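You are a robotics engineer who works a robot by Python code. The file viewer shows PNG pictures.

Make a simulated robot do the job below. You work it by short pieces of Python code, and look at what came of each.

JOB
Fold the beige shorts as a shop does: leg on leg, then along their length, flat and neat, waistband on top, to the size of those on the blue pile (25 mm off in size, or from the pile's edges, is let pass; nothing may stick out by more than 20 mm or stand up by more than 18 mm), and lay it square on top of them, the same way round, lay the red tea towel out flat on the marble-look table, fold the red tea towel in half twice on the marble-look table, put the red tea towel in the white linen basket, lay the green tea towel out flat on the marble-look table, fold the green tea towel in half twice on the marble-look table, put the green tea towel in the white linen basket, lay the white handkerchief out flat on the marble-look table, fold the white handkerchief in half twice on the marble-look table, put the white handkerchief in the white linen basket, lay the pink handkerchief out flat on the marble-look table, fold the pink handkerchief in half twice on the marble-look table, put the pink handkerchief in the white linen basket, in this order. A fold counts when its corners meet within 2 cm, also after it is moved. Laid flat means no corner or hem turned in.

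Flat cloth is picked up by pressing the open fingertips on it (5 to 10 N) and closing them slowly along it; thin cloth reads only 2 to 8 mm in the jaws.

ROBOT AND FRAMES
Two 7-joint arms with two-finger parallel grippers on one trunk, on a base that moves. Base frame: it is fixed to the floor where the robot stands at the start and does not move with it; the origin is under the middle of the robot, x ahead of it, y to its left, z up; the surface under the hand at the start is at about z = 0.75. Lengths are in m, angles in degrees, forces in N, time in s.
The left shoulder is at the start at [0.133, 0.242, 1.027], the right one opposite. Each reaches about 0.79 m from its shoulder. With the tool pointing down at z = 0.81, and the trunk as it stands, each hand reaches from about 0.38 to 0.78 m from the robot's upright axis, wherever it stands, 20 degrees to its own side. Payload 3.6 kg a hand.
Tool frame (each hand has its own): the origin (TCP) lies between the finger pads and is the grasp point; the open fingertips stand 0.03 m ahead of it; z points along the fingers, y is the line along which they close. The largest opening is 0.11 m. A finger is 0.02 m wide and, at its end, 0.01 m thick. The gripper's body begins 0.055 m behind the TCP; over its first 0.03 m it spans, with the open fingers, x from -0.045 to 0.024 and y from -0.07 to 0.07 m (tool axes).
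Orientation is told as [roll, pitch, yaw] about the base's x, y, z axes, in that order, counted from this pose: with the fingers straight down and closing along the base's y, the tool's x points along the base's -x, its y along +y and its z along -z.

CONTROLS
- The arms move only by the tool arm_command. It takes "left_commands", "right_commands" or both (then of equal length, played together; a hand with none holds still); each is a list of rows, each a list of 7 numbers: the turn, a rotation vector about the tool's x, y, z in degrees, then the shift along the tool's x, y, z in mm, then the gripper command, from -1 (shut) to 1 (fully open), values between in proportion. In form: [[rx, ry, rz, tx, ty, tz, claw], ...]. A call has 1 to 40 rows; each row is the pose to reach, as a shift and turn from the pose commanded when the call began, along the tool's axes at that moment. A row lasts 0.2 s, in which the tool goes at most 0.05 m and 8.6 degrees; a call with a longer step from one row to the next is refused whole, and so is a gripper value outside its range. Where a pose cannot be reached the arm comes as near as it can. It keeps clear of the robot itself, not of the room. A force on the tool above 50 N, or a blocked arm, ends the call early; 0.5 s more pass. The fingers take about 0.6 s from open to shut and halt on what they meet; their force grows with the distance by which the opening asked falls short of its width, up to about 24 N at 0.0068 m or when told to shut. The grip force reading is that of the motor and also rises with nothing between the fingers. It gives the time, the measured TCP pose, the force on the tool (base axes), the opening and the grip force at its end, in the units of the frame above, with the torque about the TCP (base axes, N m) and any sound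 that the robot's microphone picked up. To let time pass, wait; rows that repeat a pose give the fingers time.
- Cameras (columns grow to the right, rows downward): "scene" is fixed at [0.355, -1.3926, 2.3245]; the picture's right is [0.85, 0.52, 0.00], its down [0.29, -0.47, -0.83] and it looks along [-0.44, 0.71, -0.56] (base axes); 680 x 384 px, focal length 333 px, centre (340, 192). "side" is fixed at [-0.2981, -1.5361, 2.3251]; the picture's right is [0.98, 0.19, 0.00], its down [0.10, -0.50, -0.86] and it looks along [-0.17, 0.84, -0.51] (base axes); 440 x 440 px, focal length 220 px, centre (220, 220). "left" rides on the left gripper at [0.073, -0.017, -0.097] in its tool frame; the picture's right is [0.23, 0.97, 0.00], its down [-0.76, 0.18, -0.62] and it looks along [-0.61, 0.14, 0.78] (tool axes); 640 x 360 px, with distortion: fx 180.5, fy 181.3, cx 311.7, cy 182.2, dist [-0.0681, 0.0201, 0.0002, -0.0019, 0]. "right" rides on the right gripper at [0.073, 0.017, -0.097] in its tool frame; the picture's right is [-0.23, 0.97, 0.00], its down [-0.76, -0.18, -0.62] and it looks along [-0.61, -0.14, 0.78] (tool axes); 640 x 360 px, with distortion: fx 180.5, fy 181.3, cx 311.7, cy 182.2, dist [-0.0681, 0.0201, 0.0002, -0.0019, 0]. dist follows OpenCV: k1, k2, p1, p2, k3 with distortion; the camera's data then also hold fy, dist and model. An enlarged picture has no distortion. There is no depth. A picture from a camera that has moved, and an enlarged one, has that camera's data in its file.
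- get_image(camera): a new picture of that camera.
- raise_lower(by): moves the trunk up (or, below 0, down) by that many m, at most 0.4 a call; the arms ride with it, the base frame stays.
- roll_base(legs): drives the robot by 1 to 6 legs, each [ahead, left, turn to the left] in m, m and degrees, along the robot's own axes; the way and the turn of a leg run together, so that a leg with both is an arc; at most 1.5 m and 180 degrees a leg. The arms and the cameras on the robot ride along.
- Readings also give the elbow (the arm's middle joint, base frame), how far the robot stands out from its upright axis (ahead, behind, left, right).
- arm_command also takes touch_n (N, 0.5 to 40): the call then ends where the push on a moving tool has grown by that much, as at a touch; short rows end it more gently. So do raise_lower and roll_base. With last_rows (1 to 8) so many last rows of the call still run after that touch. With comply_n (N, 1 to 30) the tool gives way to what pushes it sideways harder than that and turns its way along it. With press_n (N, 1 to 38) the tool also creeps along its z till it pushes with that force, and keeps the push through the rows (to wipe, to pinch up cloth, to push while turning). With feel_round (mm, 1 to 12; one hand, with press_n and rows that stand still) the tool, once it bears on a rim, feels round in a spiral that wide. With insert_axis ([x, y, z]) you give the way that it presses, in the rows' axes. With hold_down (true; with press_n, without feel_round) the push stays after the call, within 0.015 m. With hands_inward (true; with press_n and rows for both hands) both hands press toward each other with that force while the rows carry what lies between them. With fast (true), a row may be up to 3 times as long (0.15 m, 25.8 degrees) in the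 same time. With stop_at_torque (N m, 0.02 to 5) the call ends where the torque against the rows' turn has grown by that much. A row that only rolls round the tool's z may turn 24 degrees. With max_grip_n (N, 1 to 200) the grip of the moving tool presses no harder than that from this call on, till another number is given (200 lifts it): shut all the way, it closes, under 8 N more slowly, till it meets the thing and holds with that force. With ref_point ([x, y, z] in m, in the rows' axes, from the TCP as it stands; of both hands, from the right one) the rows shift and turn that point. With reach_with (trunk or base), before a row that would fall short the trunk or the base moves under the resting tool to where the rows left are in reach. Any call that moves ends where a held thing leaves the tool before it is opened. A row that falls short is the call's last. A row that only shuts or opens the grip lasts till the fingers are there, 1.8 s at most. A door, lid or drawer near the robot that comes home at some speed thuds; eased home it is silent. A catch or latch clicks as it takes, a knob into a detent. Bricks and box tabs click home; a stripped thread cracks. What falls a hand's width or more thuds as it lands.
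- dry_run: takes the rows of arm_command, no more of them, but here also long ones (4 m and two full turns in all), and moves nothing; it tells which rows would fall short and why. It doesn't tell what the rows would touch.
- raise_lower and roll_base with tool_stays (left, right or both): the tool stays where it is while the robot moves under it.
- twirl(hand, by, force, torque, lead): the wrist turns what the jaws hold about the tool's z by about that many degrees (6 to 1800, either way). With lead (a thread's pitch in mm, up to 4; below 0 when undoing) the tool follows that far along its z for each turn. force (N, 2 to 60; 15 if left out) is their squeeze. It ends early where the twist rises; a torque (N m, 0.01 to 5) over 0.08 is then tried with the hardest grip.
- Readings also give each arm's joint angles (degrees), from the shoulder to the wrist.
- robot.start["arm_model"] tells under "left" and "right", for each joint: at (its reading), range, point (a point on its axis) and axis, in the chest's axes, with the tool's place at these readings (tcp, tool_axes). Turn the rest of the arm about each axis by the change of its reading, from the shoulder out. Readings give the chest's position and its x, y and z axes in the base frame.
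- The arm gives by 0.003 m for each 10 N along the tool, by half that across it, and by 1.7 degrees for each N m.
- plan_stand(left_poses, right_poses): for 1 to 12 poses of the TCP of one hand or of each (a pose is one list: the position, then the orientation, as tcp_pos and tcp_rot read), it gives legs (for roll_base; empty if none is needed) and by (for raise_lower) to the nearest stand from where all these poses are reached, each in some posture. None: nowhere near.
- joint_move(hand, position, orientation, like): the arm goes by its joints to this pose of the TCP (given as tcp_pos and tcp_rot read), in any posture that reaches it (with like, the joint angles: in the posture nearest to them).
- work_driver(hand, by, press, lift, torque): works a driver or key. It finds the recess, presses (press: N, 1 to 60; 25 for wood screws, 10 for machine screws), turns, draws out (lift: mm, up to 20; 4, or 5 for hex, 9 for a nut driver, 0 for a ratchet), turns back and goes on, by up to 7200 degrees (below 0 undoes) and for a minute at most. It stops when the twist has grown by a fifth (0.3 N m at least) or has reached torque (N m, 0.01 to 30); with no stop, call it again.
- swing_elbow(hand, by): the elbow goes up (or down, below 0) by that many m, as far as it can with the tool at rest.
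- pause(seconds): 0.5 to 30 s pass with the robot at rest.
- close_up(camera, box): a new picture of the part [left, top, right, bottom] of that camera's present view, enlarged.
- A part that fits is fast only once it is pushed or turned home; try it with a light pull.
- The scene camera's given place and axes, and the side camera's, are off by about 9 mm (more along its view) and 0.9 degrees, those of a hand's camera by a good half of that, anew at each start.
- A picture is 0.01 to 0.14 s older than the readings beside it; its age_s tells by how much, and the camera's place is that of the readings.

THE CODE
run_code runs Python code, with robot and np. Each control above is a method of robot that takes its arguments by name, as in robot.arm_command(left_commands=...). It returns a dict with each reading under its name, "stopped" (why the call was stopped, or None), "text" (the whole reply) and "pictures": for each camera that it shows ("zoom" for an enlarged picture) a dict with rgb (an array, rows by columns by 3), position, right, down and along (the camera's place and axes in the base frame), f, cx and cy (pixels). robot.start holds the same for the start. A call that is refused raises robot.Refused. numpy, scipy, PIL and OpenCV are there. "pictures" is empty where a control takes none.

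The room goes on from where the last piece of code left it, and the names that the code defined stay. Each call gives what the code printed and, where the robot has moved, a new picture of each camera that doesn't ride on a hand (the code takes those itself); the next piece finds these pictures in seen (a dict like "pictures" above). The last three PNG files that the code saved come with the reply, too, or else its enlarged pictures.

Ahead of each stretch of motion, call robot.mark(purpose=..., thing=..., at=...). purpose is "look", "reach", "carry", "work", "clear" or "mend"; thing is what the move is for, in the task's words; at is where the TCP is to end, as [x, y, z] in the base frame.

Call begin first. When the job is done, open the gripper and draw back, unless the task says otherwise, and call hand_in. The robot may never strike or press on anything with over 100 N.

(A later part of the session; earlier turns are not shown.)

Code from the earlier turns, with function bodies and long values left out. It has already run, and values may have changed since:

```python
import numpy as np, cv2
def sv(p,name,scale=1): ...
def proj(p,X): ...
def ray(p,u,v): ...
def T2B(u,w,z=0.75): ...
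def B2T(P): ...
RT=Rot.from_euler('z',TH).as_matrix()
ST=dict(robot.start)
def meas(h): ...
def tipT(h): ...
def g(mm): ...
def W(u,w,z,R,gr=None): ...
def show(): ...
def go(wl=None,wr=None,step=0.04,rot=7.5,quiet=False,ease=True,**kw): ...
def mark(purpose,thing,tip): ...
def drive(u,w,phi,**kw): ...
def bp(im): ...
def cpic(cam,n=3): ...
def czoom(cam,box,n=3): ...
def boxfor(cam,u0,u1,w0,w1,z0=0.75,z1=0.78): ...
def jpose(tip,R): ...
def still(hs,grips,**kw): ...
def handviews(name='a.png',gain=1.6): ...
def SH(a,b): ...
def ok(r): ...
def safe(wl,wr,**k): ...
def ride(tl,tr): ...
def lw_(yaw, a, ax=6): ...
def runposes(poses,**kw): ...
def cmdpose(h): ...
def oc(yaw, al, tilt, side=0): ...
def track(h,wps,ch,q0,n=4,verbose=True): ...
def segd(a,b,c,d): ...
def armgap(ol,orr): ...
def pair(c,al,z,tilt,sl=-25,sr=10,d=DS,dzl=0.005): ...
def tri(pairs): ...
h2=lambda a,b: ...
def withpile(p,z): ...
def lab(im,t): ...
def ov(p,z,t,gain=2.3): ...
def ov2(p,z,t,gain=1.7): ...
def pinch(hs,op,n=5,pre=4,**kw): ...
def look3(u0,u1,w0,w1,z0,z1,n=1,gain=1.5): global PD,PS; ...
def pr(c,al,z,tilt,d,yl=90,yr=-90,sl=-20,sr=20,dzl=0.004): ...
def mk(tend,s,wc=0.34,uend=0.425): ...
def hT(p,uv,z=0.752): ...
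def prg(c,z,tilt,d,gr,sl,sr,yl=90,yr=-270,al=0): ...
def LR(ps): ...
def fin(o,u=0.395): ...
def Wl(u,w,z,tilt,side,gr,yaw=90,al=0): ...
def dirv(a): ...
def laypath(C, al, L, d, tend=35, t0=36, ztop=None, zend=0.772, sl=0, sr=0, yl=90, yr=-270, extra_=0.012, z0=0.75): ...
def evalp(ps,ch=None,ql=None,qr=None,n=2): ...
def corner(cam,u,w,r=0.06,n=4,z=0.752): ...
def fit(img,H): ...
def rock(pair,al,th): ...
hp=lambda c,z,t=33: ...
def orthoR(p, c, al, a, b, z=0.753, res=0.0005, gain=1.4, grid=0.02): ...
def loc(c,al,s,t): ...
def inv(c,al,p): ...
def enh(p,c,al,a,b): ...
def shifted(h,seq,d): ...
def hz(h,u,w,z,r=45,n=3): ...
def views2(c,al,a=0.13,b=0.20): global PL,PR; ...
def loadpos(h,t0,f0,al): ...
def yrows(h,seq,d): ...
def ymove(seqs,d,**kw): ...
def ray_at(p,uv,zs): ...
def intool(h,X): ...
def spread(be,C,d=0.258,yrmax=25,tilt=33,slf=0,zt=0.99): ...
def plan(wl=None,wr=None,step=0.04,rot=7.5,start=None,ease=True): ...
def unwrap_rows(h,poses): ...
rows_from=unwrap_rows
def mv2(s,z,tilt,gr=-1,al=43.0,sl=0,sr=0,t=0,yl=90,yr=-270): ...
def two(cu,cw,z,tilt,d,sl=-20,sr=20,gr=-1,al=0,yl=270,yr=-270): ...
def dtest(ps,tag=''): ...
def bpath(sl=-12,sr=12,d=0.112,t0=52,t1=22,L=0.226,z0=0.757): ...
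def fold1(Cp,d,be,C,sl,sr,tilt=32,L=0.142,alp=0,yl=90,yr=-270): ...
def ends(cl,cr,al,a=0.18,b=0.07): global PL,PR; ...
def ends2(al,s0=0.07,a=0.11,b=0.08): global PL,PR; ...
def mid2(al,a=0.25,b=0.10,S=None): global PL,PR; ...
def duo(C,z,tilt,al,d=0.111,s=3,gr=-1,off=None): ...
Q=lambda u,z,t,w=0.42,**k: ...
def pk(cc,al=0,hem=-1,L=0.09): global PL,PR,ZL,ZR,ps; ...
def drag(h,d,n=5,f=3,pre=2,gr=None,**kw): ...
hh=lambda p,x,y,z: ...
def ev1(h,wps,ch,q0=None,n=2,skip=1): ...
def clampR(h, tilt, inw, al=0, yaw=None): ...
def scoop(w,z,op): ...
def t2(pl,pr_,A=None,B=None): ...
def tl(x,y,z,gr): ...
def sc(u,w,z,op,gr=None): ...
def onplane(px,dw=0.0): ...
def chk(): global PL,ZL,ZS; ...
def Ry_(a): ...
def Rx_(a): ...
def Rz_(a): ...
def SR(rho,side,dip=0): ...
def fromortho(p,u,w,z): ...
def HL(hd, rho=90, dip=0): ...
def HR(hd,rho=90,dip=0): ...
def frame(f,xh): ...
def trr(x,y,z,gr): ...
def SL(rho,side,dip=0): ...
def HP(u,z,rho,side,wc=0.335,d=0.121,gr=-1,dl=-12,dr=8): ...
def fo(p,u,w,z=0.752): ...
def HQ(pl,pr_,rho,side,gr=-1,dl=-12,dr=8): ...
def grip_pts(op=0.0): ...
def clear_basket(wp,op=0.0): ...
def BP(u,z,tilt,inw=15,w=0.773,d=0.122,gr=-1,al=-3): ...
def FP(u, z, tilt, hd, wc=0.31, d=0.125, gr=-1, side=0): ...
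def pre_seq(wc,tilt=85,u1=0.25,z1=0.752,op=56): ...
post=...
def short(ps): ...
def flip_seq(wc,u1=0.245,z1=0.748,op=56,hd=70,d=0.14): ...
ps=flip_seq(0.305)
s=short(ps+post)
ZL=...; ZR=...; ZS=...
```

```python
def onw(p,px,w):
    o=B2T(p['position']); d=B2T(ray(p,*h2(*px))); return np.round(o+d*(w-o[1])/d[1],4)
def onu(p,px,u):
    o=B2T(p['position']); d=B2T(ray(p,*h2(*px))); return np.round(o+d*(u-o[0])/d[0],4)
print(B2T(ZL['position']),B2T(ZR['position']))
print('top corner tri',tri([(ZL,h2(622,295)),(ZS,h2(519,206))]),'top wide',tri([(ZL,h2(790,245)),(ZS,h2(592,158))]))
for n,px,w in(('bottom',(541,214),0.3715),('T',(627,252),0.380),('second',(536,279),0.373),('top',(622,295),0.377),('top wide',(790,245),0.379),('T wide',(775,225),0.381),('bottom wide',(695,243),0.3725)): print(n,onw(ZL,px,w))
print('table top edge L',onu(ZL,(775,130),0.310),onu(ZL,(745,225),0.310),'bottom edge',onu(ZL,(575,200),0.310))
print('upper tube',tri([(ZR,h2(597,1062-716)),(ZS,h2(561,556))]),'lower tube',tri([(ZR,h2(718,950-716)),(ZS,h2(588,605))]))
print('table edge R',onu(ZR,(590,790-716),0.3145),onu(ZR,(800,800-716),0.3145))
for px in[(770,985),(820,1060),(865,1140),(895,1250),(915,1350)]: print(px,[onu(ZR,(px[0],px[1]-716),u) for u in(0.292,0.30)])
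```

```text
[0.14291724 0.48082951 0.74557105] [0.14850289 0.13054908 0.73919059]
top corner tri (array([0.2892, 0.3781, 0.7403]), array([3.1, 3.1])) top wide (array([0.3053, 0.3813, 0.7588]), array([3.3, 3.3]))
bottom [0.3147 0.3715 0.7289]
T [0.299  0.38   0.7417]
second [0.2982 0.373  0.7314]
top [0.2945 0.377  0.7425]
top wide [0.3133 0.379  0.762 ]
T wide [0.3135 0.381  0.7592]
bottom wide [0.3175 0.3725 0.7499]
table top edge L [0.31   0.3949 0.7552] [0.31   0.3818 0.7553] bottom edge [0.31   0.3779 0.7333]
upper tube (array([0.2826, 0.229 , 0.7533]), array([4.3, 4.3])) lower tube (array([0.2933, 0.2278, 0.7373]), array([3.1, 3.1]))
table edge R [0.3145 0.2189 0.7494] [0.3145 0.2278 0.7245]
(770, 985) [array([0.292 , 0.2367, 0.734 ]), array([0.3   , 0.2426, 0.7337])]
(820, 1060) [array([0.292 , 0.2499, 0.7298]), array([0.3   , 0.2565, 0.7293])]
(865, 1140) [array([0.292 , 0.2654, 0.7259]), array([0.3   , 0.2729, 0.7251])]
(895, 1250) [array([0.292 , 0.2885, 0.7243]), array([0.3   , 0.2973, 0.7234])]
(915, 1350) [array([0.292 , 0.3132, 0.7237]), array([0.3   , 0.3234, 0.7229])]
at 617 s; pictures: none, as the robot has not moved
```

```python
for h,obs in(('left',[(358,232),(343,277)]),('right',[(396,589),(417,647)])):
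    p,R=meas(h); t=p+0.03*R[:,2]; op=ST[h+'_grip_width']; sy=-1 if R[2,1]>0 else 1
    for sx in(-1,1):
        P=t+R@np.array([sx*0.010,sy*op/2,0]); print(h,np.round(B2T(P),4),np.round(np.array(proj(ZS,P))*2))
    print('  obs',obs)
print('top edge',hT(ZS,(690,640),0.75),hT(ZS,(705,745),0.75),hT(ZS,(600,100),0.75),'bottom edge',hT(ZS,(664,640),0.726),hT(ZS,(680,745),0.726))
Z2=czoom('scene',boxfor('scene',0.28,0.34,0.16,0.24,0.72,0.76),6); sv(np.clip(Z2['rgb']*2.2,0,255),'a.png',1.5)
for u in(0.305,0.31,0.315): print(u,[np.round(np.array(proj(Z2,T2B(u,0.19,z)))*1.5) for z in(0.75,0.726)])
# apron: lower edge of the dark band in both hand cameras
for u in(0.35,0.37,0.39): print(u,onu(ZL,(240,200),u),onu(ZR,(1163,850-716),u))
```

```text
left [0.2476 0.3654 0.7242] [362. 249.]
left [0.2527 0.3848 0.7238] [376. 206.]
  obs [(358, 232), (343, 277)]
right [0.2482 0.2446 0.7209] [391. 568.]
right [0.2534 0.2253 0.7204] [415. 624.]
  obs [(396, 589), (417, 647)]
top edge [0.31560435 0.20291907 0.75      ] [0.31590835 0.16569994 0.75      ] [0.31036362 0.41167452 0.75      ] bottom edge [0.31588811 0.22649054 0.726     ] [0.31654567 0.1887753  0.726     ]
0.305 [array([495., 289.]), array([477., 352.])]
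0.31 [array([514., 292.]), array([496., 355.])]
0.315 [array([534., 295.]), array([516., 358.])]
0.35 [0.35   0.3348 0.6759] [0.35   0.2748 0.6647]
0.37 [0.37   0.3207 0.6692] [0.37   0.2891 0.6573]
0.39 [0.39   0.3066 0.6625] [0.39   0.3034 0.6499]
at 617 s; pictures: a.png
```

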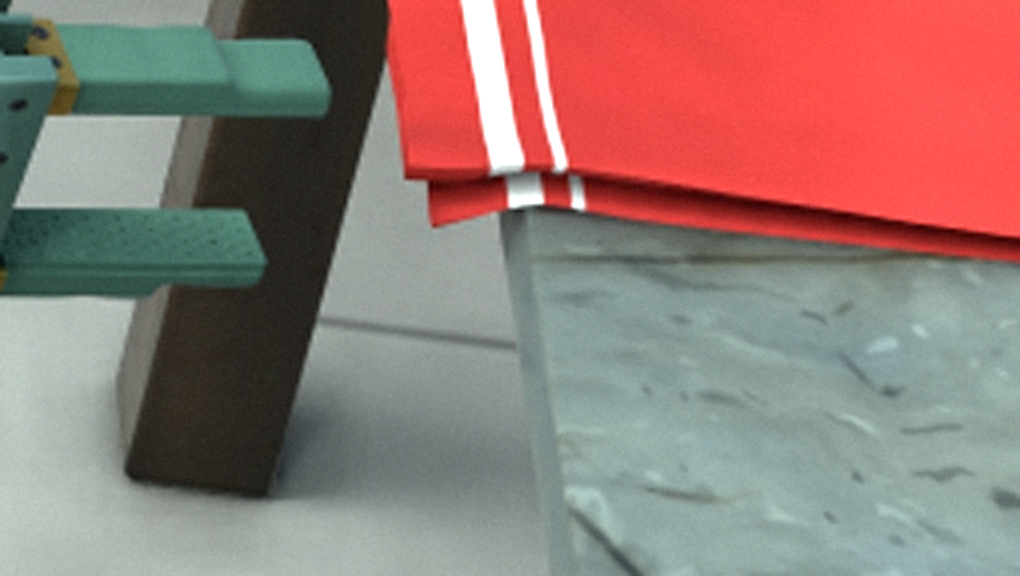

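```python
def HK(u,z,t,op,wl=0.361,wr=0.252,inw=15,dr=(0.002,-0.006),gr=None):
    n=np.array([np.cos(np.radians(t)),0,np.sin(np.radians(t))]); c=np.array([u,0,z])+n*op/2000; gg=g(op) if gr is None else gr
    return (W(c[0],wl,c[2],oc(270,0,t,-inw),gg),W(c[0]+dr[0],wr,c[2]+dr[1],oc(-270,0,t,inw),gg))
a,b=HK(0.3,0.72,110,56); print(np.round(B2T(a[1][:,2]),2),np.round(B2T(b[1][:,2]),2)); a,b=two(0.3,0.3,0.72,110,0.1,sl=-15,sr=15); print(np.round(B2T(a[1][:,2]),2))
ps=[HK(0.278,0.711,100,58,wl=0.366,wr=0.247),HK(0.305,0.713,110,58),HK(0.324,0.722,110,56),HK(0.321,0.7272,110,54),HK(0.3065,0.7285,110,52),HK(0.3065,0.738,108,44)]
rest=[HK(0.307,0.748,100,32),HK(0.308,0.756,92,18)]
post=[two(0.31,0.3065,0.78,85,0.109,sl=-15,sr=15),two(0.325,0.3065,0.84,65,0.109,sl=-15,sr=15),two(0.37,0.3065,0.92,40,0.109,sl=-15,sr=15),two(0.41,0.3065,1.0,27,0.109,sl=-15,sr=15),two(0.40,0.3065,1.07,25,0.109,sl=-15,sr=15)]
s=short(ps+rest+post); print(s[:2],s[2][:300])
if s[1]=='--':
    mark('reach','red tea towel',(0.307,0.306,0.757))
    A,B=LR(ps); go(A,B,step=0.008,rot=4)
    ZL=hz('left',0.305,0.37,0.745,r=45); ZR=hz('right',0.305,0.245,0.745,r=45); sv(np.clip(np.vstack([ZL['rgb'],ZR['rgb']])*2.0,0,255),'b.png',2)
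```

```text
[ 0.91 -0.26  0.33] [0.91 0.26 0.33]
[ 0.91 -0.26  0.33]
(19, '--') every row is in reach
  >> left joints allow a turn about the tool's z of: [270.0, -130.0] | right joints allow a turn about the tool's z of: [130.0, -270.0]
left tip [0.3    0.361  0.7576] rot [107.7, 4.9, -84.3] F [1.7, 0.3, -4.4] w 0.044 gf 0.1 elb [0.053 0.673 0.82 ] q [64.0, 27.8, -102.1, 98.2, -44.3, -93.3, 50.9]
right tip [0.302  0.2526 0.7522] rot [-107.6, 4.6, 124.1] F [-0.1, -0.8, -1.2] w 0.0437 gf 0.0 elb [ 0.041 -0.059  0.812] q [60.5, 29.5, -98.0, 97.9, -48.4, -89.8, 50.2]
t 620.5 base [-0.282  0.309] 0.3 chest [-0.166  0.311  1.033] stopped None
at 620 s; pictures: scene, side, b.png
```

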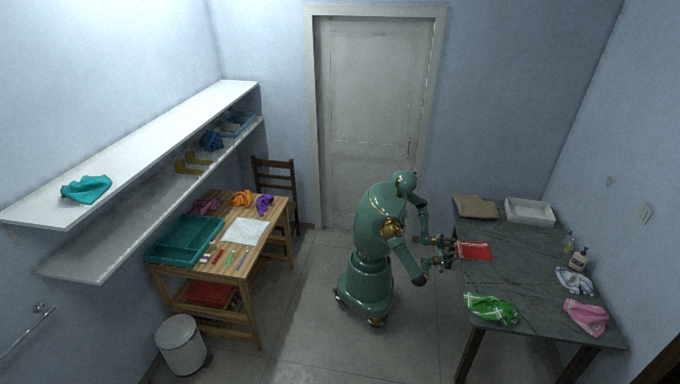

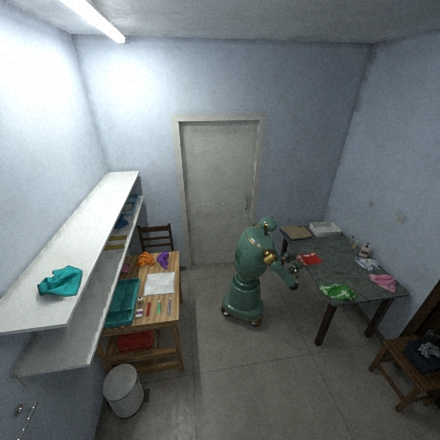

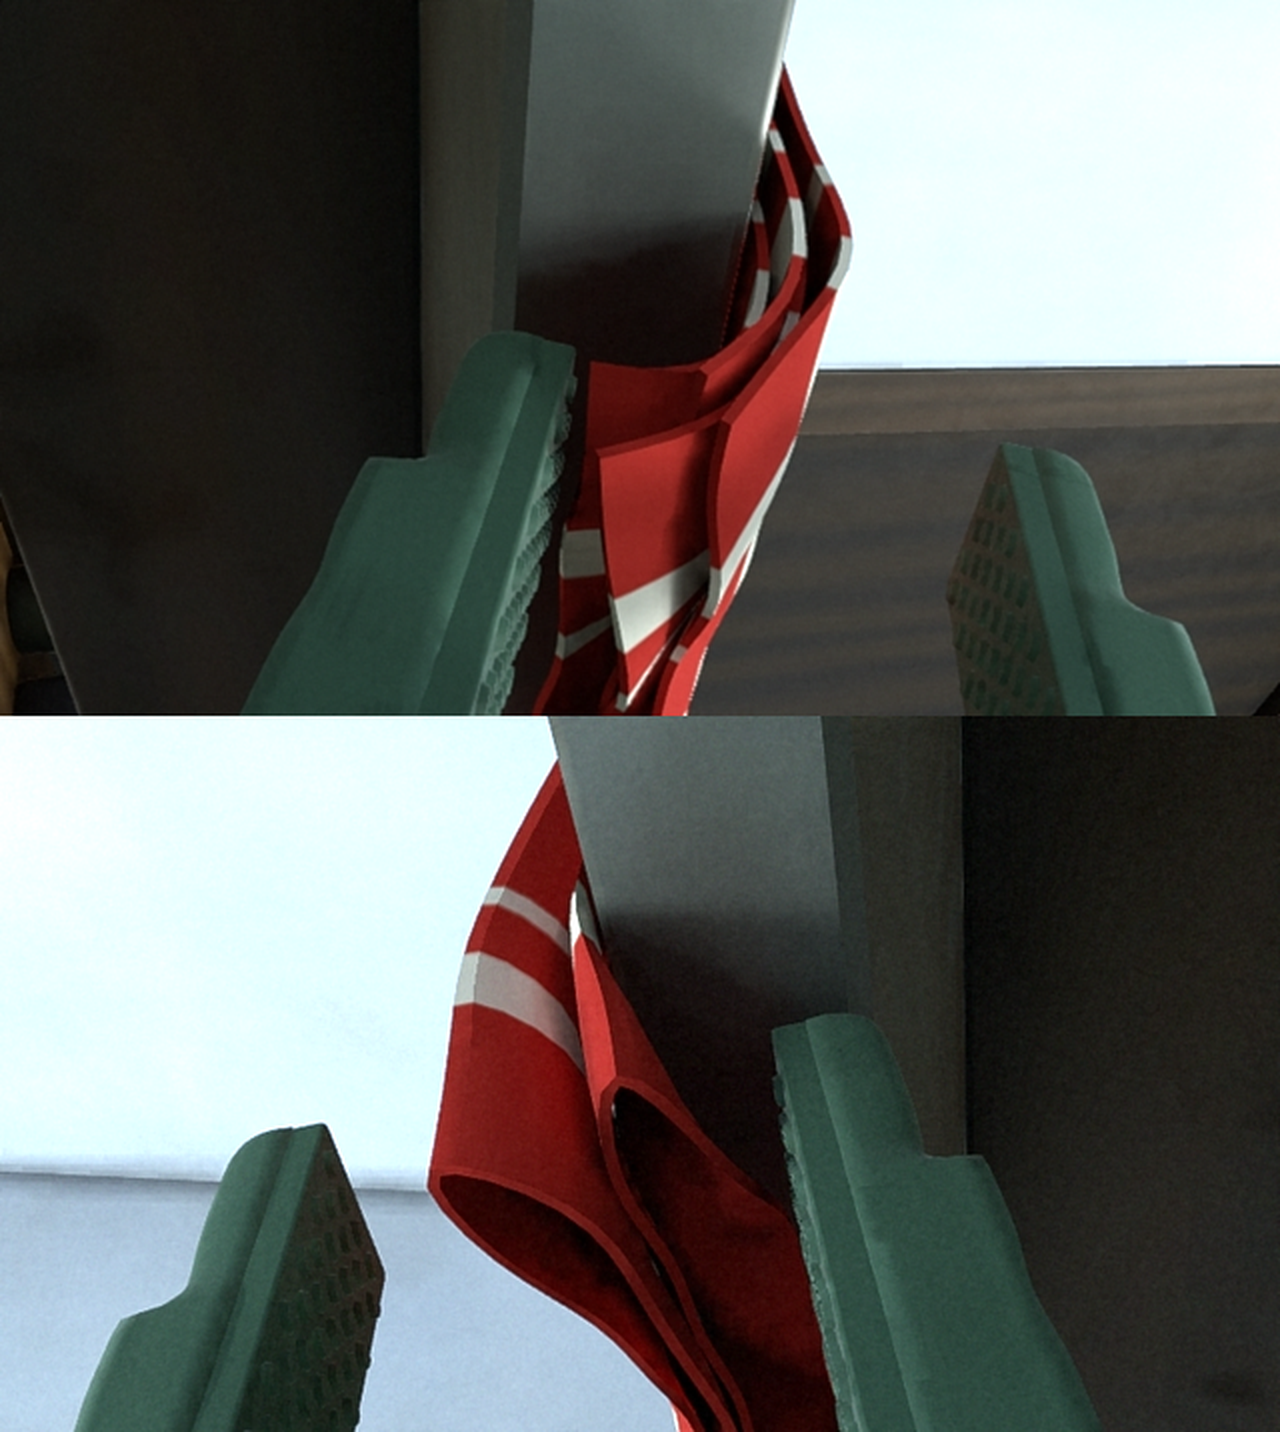

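```python
ZLb=ZL; ZRb=ZR
Rm=meas('left')[1]; tl1=T2B(*tipT('left'))
for n,px in(('bottom',(590,362)),('T',(703,372)),('second',(600,453)),('top',(722,422)),('bottom hem wide',(565,533))):
    for w in((0.371,0.376,0.381) if n!='bottom hem wide' else (0.351,0.356)):
        P=onw(ZL,px,w); print(n,P,np.round(Rm.T@(T2B(*P)-tl1)*1000,1))
ZS=czoom('scene',boxfor('scene',0.26,0.34,0.33,0.41,0.73,0.77),6); sv(np.clip(ZS['rgb']*2.0,0,255),'a.png',1.5)
ZD=czoom('side',boxfor('side',0.26,0.34,0.21,0.41,0.73,0.77),6); sv(np.clip(ZD['rgb']*2.0,0,255),'c.png',1.5)
Z3=hz('right',0.305,0.365,0.742,r=25); sv(np.clip(Z3['rgb']*2.2,0,255),'b.png',1.5)
```

```text
bottom [0.3056 0.371  0.7391] [  9.4 -19.4  -3.1]
bottom [0.3002 0.376  0.7375] [ 12.8 -19.2  -9.8]
bottom [0.2948 0.381  0.736 ] [ 16.2 -18.9 -16.5]
T [0.3042 0.371  0.7504] [10.  -8.2 -0.9]
T [0.2989 0.376  0.7483] [13.4 -8.5 -7.7]
T [0.2935 0.381  0.7461] [ 16.7  -8.9 -14.6]
second [0.2933 0.371  0.7379] [  6.3 -16.6 -14.7]
second [0.2885 0.376  0.7364] [  9.8 -16.6 -20.8]
second [0.2837 0.381  0.7349] [ 13.3 -16.5 -27. ]
top [0.2972 0.371  0.7508] [ 8.4 -5.6 -7.2]
top [0.2922 0.376  0.7486] [ 11.8  -6.1 -13.8]
top [0.2872 0.381  0.7465] [ 15.2  -6.6 -20.3]
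bottom hem wide [0.3007 0.351  0.7379] [-11.2 -18.9  -2.7]
bottom hem wide [0.2964 0.356  0.7367] [ -7.5 -18.7  -8.3]
at 620 s; pictures: a.png, c.png, b.png
```

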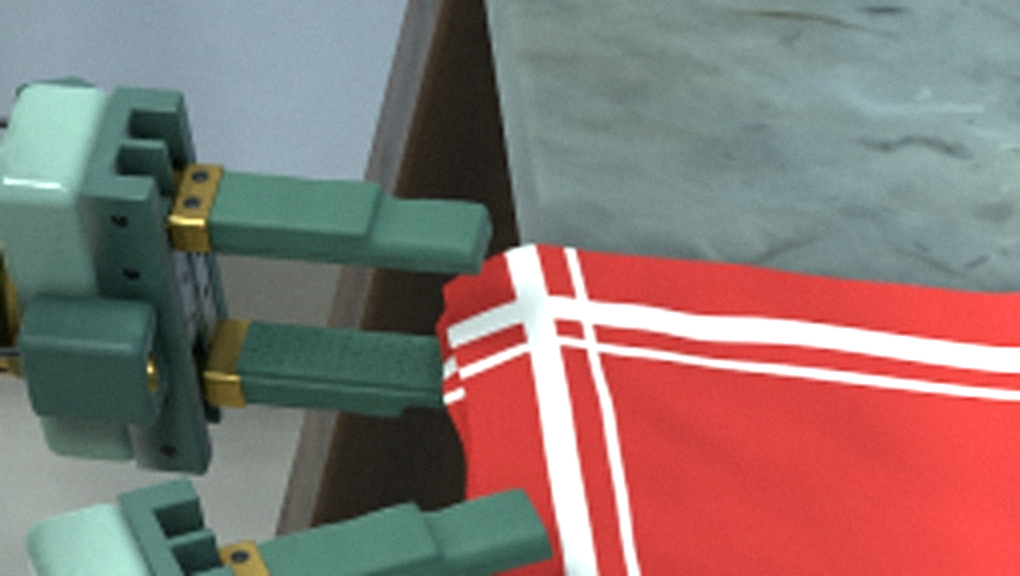

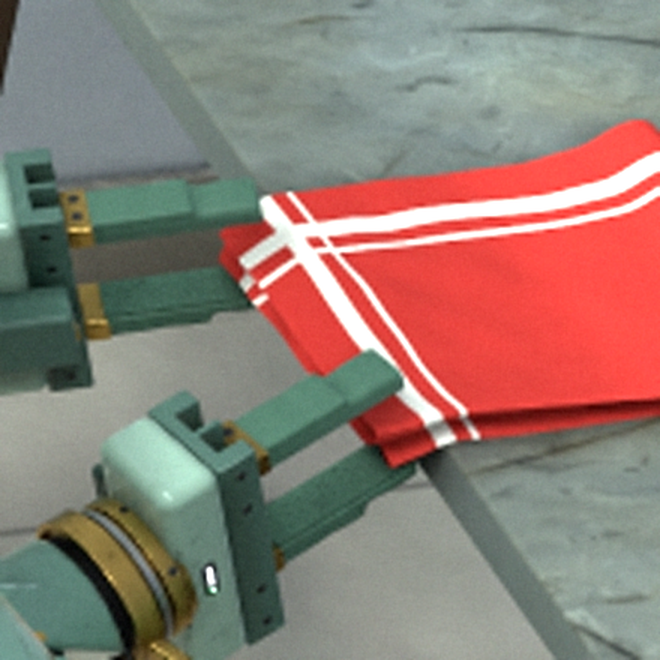

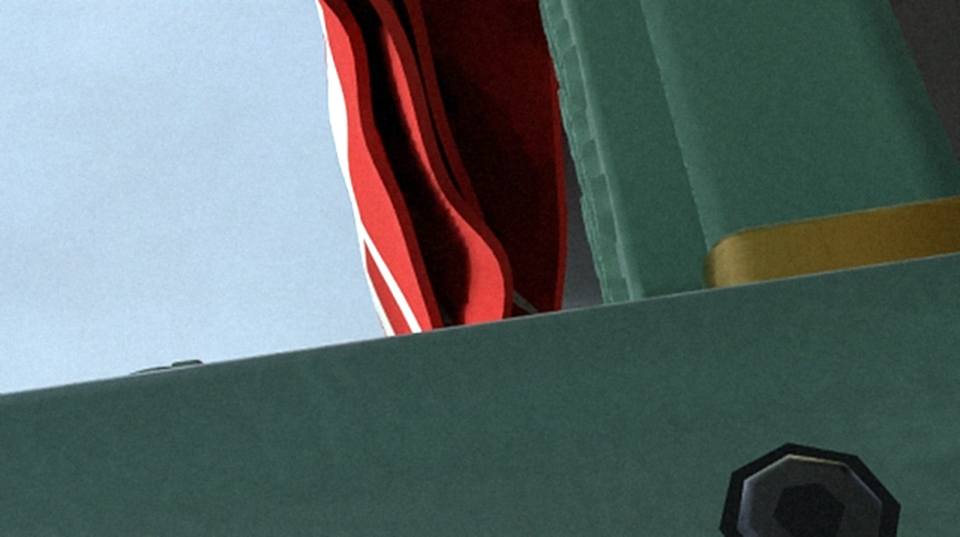

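```python
ps=[HK(0.301,0.745,118,42),HK(0.2965,0.753,125,40),HK(0.2955,0.759,126,38),HK(0.3045,0.7605,124,36)]
s=short(ps+[HK(0.308,0.757,100,14)]+post); print(s[:2],s[2][:300])
if s[1]=='--':
    A,B=LR(ps); go(A,B,step=0.004,rot=4)
    ZL=hz('left',0.298,0.37,0.757,r=36); ZR=hz('right',0.298,0.245,0.752,r=36); sv(np.clip(np.vstack([ZL['rgb'],ZR['rgb']])*2.2,0,255),'b.png',2)
    ZS=czoom('scene',boxfor('scene',0.26,0.40,0.22,0.40,0.73,0.77),4); sv(np.clip(ZS['rgb']*2.0,0,255),'a.png',1.5)
```

```text
(20, '--') every row is in reach
  >> left joints allow a turn about the tool's z of: [280.0, -120.0] | right joints allow a turn about the tool's z of: [110.0, -280.0]
left tip [0.2951 0.3614 0.775 ] rot [123.1, 8.1, -82.4] F [1.8, -0.2, -4.8] w 0.0379 gf 0.0 elb [0.05  0.655 0.807] q [61.7, 24.1, -100.9, 86.9, -57.3, -100.5, 59.8]
right tip [0.2963 0.2514 0.7698] rot [-122.7, 8.1, 122.6] F [-0.3, -0.4, -1.3] w 0.0377 gf 0.1 elb [ 0.044 -0.041  0.804] q [59.8, 26.0, -98.6, 87.0, -60.1, -98.5, 60.2]
t 622.9 base [-0.282  0.309] 0.3 chest [-0.166  0.311  1.033] stopped None
at 623 s; pictures: scene, side, b.png, a.png
```

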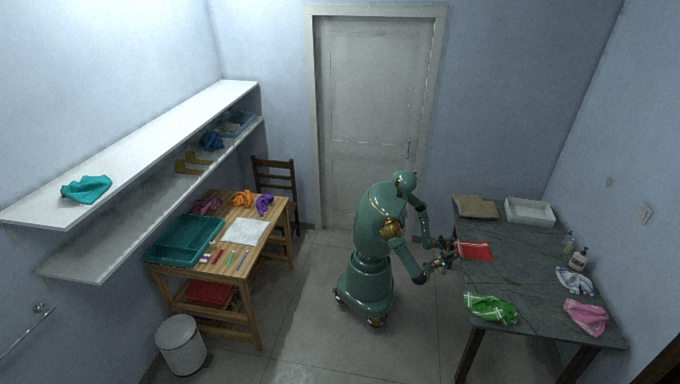

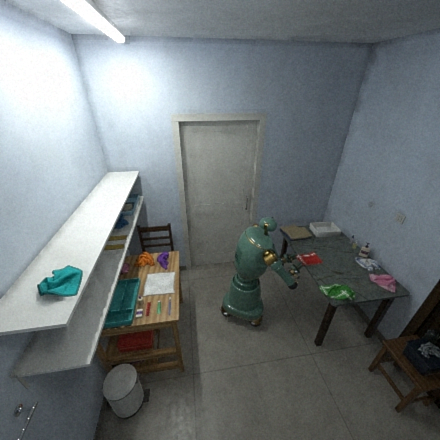

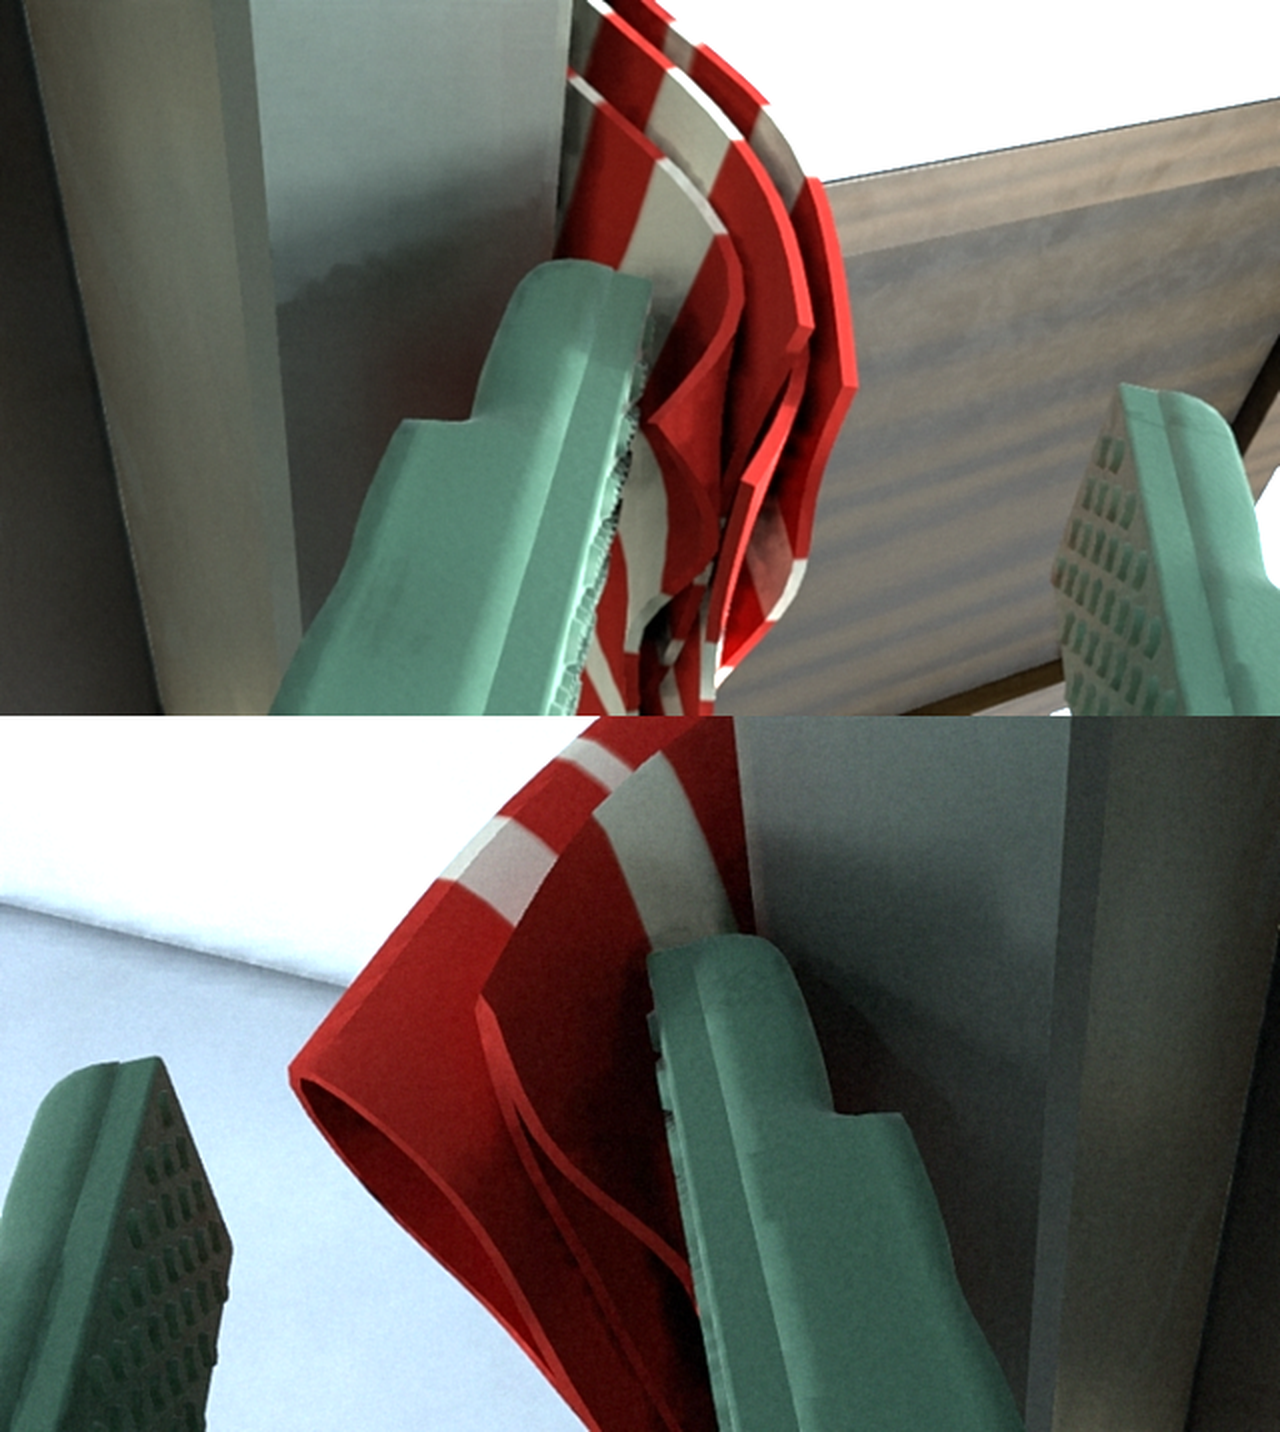

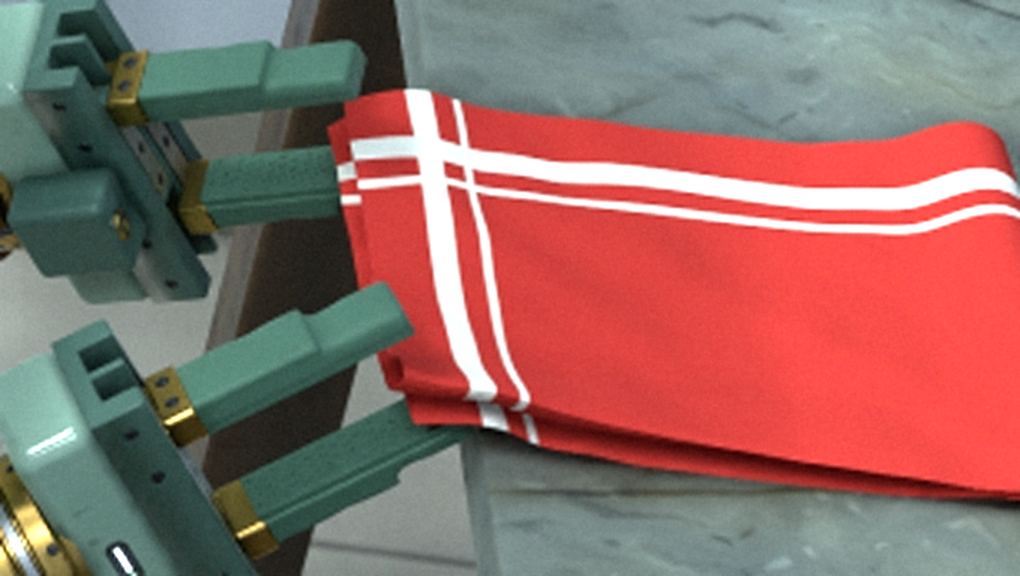

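```python
ps=[HK(0.304,0.761,119,24),HK(0.303,0.7615,114,14)]
A,B=LR(ps); go(A,B,step=0.005,rot=4,quiet=True)
A,B=LR([HK(0.302,0.762,112,5,gr=-1)]); go(A,B,step=0.003,quiet=True); still(['left','right'],[-1]); show()
mark('carry','red tea towel',(0.765,0.775,0.79))
A,B=LR([HK(0.303,0.79,95,5,gr=-1)]); go(A,B,step=0.01,rot=5)
ZL=hz('left',*tipT('left'),r=40); ZR=hz('right',*tipT('right'),r=40); sv(np.clip(np.vstack([ZL['rgb'],ZR['rgb']])*2.2,0,255),'b.png',2)
ZS=czoom('scene',boxfor('scene',0.26,0.45,0.22,0.40,0.73,0.80),4); sv(np.clip(ZS['rgb']*2.0,0,255),'a.png',1.5)
```

```text
>> left joints allow a turn about the tool's z of: [270.0, -130.0] | right joints allow a turn about the tool's z of: [120.0, -270.0]
  >> left joints allow a turn about the tool's z of: [270.0, -130.0] | right joints allow a turn about the tool's z of: [130.0, -270.0]
  >> left_mean force: [1.72, 0.22, -4.36] | right_mean force: [-0.01, -0.69, -1.09] | left joints allow a turn about the tool's z of: [270.0, -130.0] | right joints allow a turn about the tool's z of: [130.0, -270.0]
left tip [0.302  0.3611 0.7634] rot [111.6, 5.4, -83.9] F [1.7, 0.2, -4.4] w 0.005 gf 3.9 elb [0.052 0.669 0.816] q [63.4, 26.9, -101.5, 95.2, -48.1, -94.3, 53.2]
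right tip [0.3033 0.2521 0.7584] rot [-111.3, 5.2, 124.0] F [0.0, -0.7, -1.1] w 0.0043 gf 24.3 elb [ 0.043 -0.055  0.81 ] q [60.4, 28.8, -98.0, 95.3, -51.7, -91.2, 52.7]
t 625.5 base [-0.282  0.309] 0.3 chest [-0.166  0.311  1.033] stopped None
  >> left joints allow a turn about the tool's z of: [270.0, -240.0] | right joints allow a turn about the tool's z of: [250.0, -260.0]
left tip [0.3025 0.3603 0.7919] rot [94.6, 1.3, -85.2] F [1.3, 0.7, -3.8] w 0.005 gf 4.6 elb [0.062 0.698 0.845] q [68.6, 32.6, -97.7, 114.9, -25.2, -88.5, 36.5]
right tip [0.3043 0.2529 0.7867] rot [-95.0, 1.6, 125.2] F [0.1, -0.1, -0.8] w 0.0043 gf 24.0 elb [ 0.049 -0.084  0.836] q [64.5, 34.7, -93.7, 114.6, -29.7, -84.5, 34.6]
t 627.0 base [-0.282  0.309] 0.3 chest [-0.166  0.311  1.033] stopped None
at 627 s; pictures: scene, side, b.png, a.png
```

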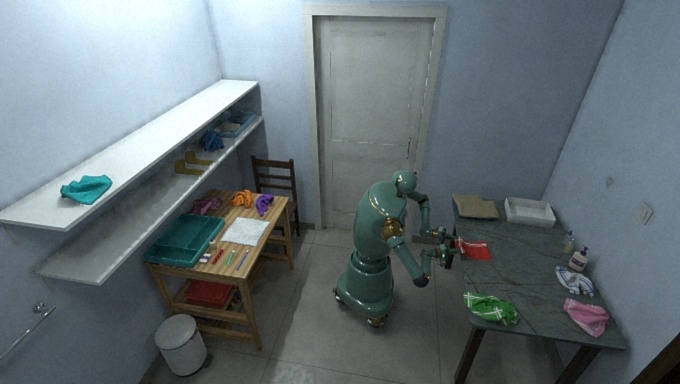

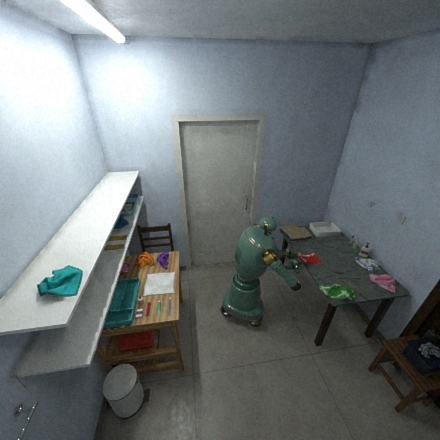

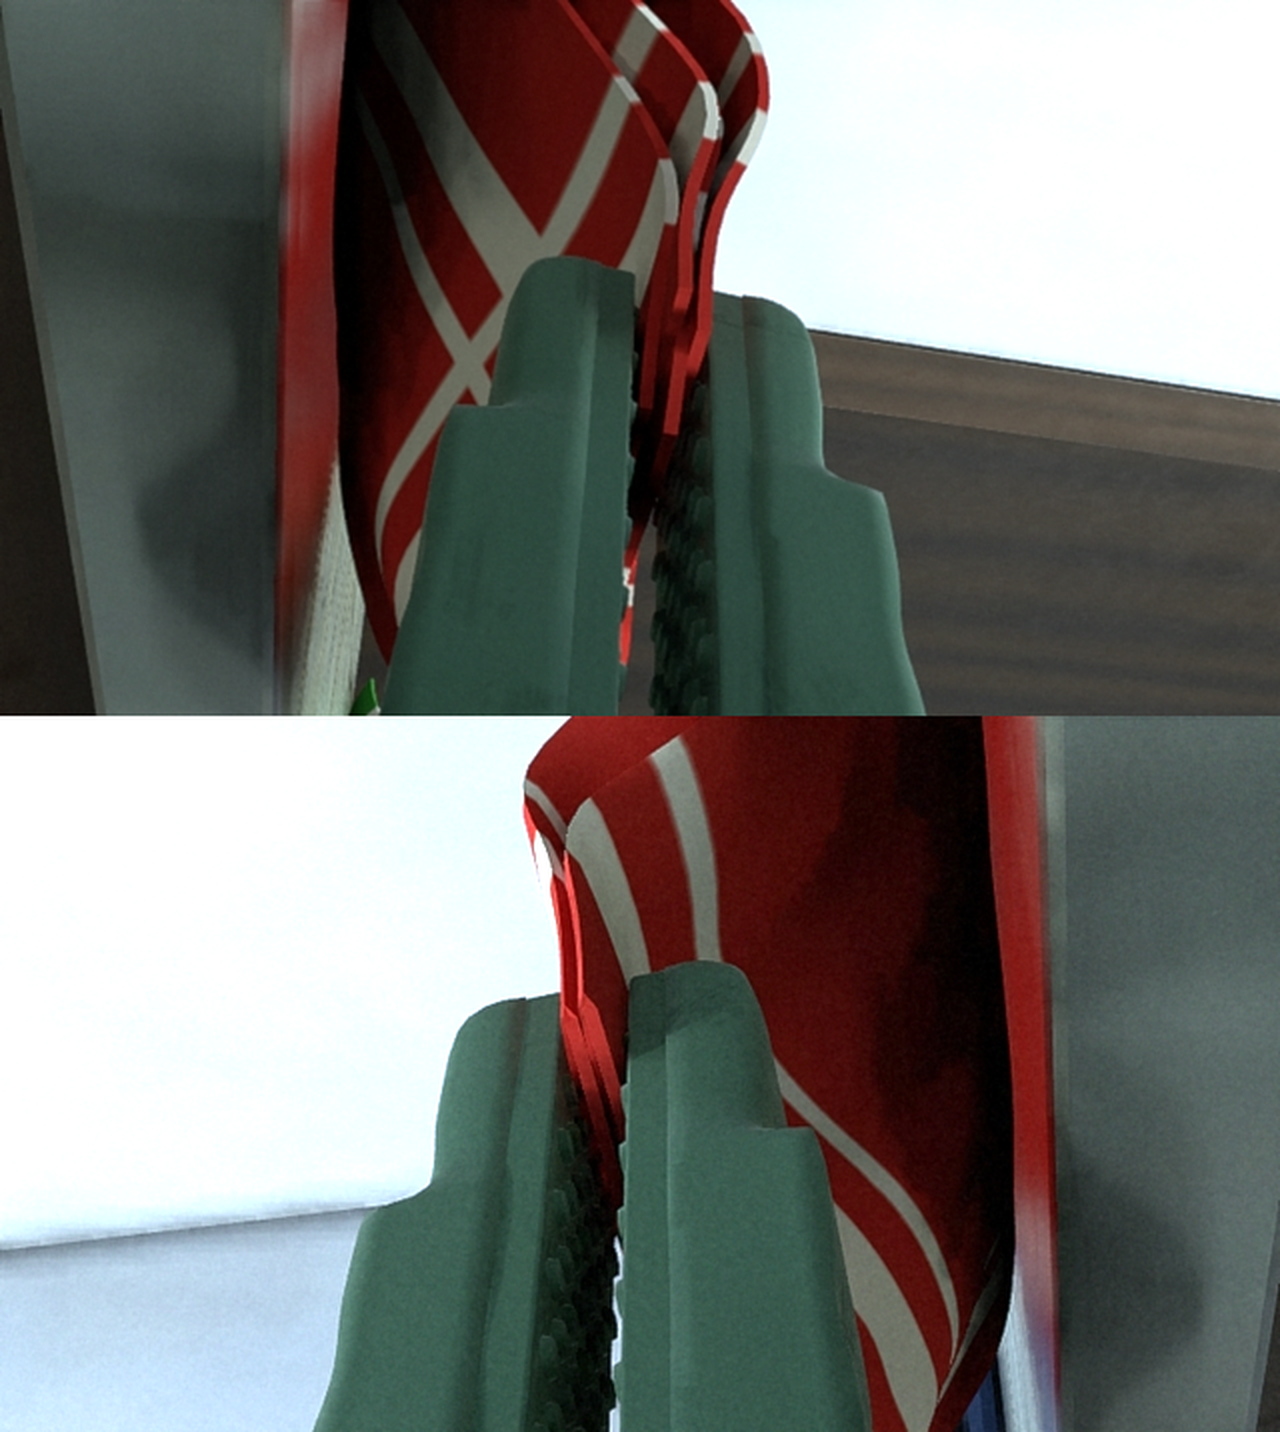

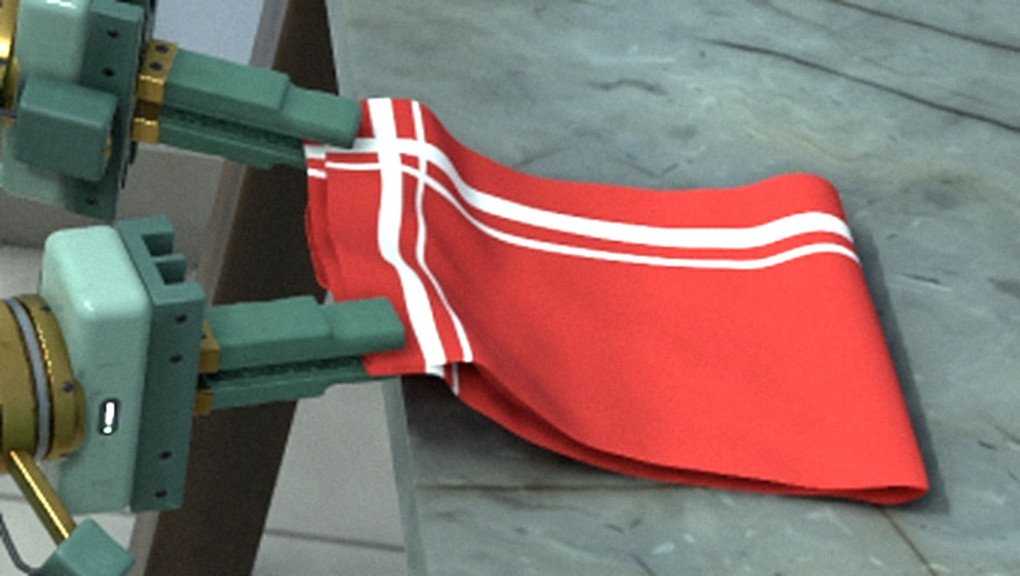

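```python
def HT(u,z,t,wc=0.3065,d=0.110,gr=-1): 
    a,b=two(u,wc,z,t,d,sl=-15,sr=15,gr=gr); return (a[0]+RT@np.array([-0.001,0,0.0025]),a[1],gr),(b[0]-RT@np.array([-0.001,0,0.0025]),b[1],gr)
ps=[HT(0.32,0.84,72),HT(0.365,0.92,45),HT(0.405,1.0,30),HT(0.395,1.075,28)]
s=short(ps); print(s[:2],s[2][:300])
if s[1]=='--':
    A,B=LR(ps); go(A,B,step=0.025,rot=6)
    look3(0.33,0.50,0.22,0.40,0.82,1.10,n=1)
    ZL=hz('left',*tipT('left'),r=60,n=1); ZR=hz('right',*tipT('right'),r=60,n=1); sv(np.clip(np.vstack([ZL['rgb'],ZR['rgb']])*2.0,0,255),'c.png',1.5)
```

```text
(12, '--') every row is in reach
  >> left joints allow a turn about the tool's z of: [190.0, -210.0] | right joints allow a turn about the tool's z of: [210.0, -190.0]
left tip [0.3952 0.3615 1.0805] rot [29.1, -13.2, -77.0] F [-0.2, 0.5, -1.1] w 0.005 gf 4.1 elb [0.147 0.614 1.113] q [122.2, 15.8, -64.1, 71.6, 116.9, -115.0, -0.5]
right tip [0.3971 0.2502 1.0721] rot [-28.9, -13.0, 117.0] F [-0.1, 0.3, -1.1] w 0.0043 gf 24.0 elb [ 1.490e-01 -1.000e-03  1.106e+00] q [120.8, 18.0, -63.5, 73.6, 116.7, -115.5, -0.5]
t 630.6 base [-0.282  0.309] 0.3 chest [-0.166  0.311  1.034] stopped None
at 632 s; pictures: scene, side, a.png, b.png, c.png
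```

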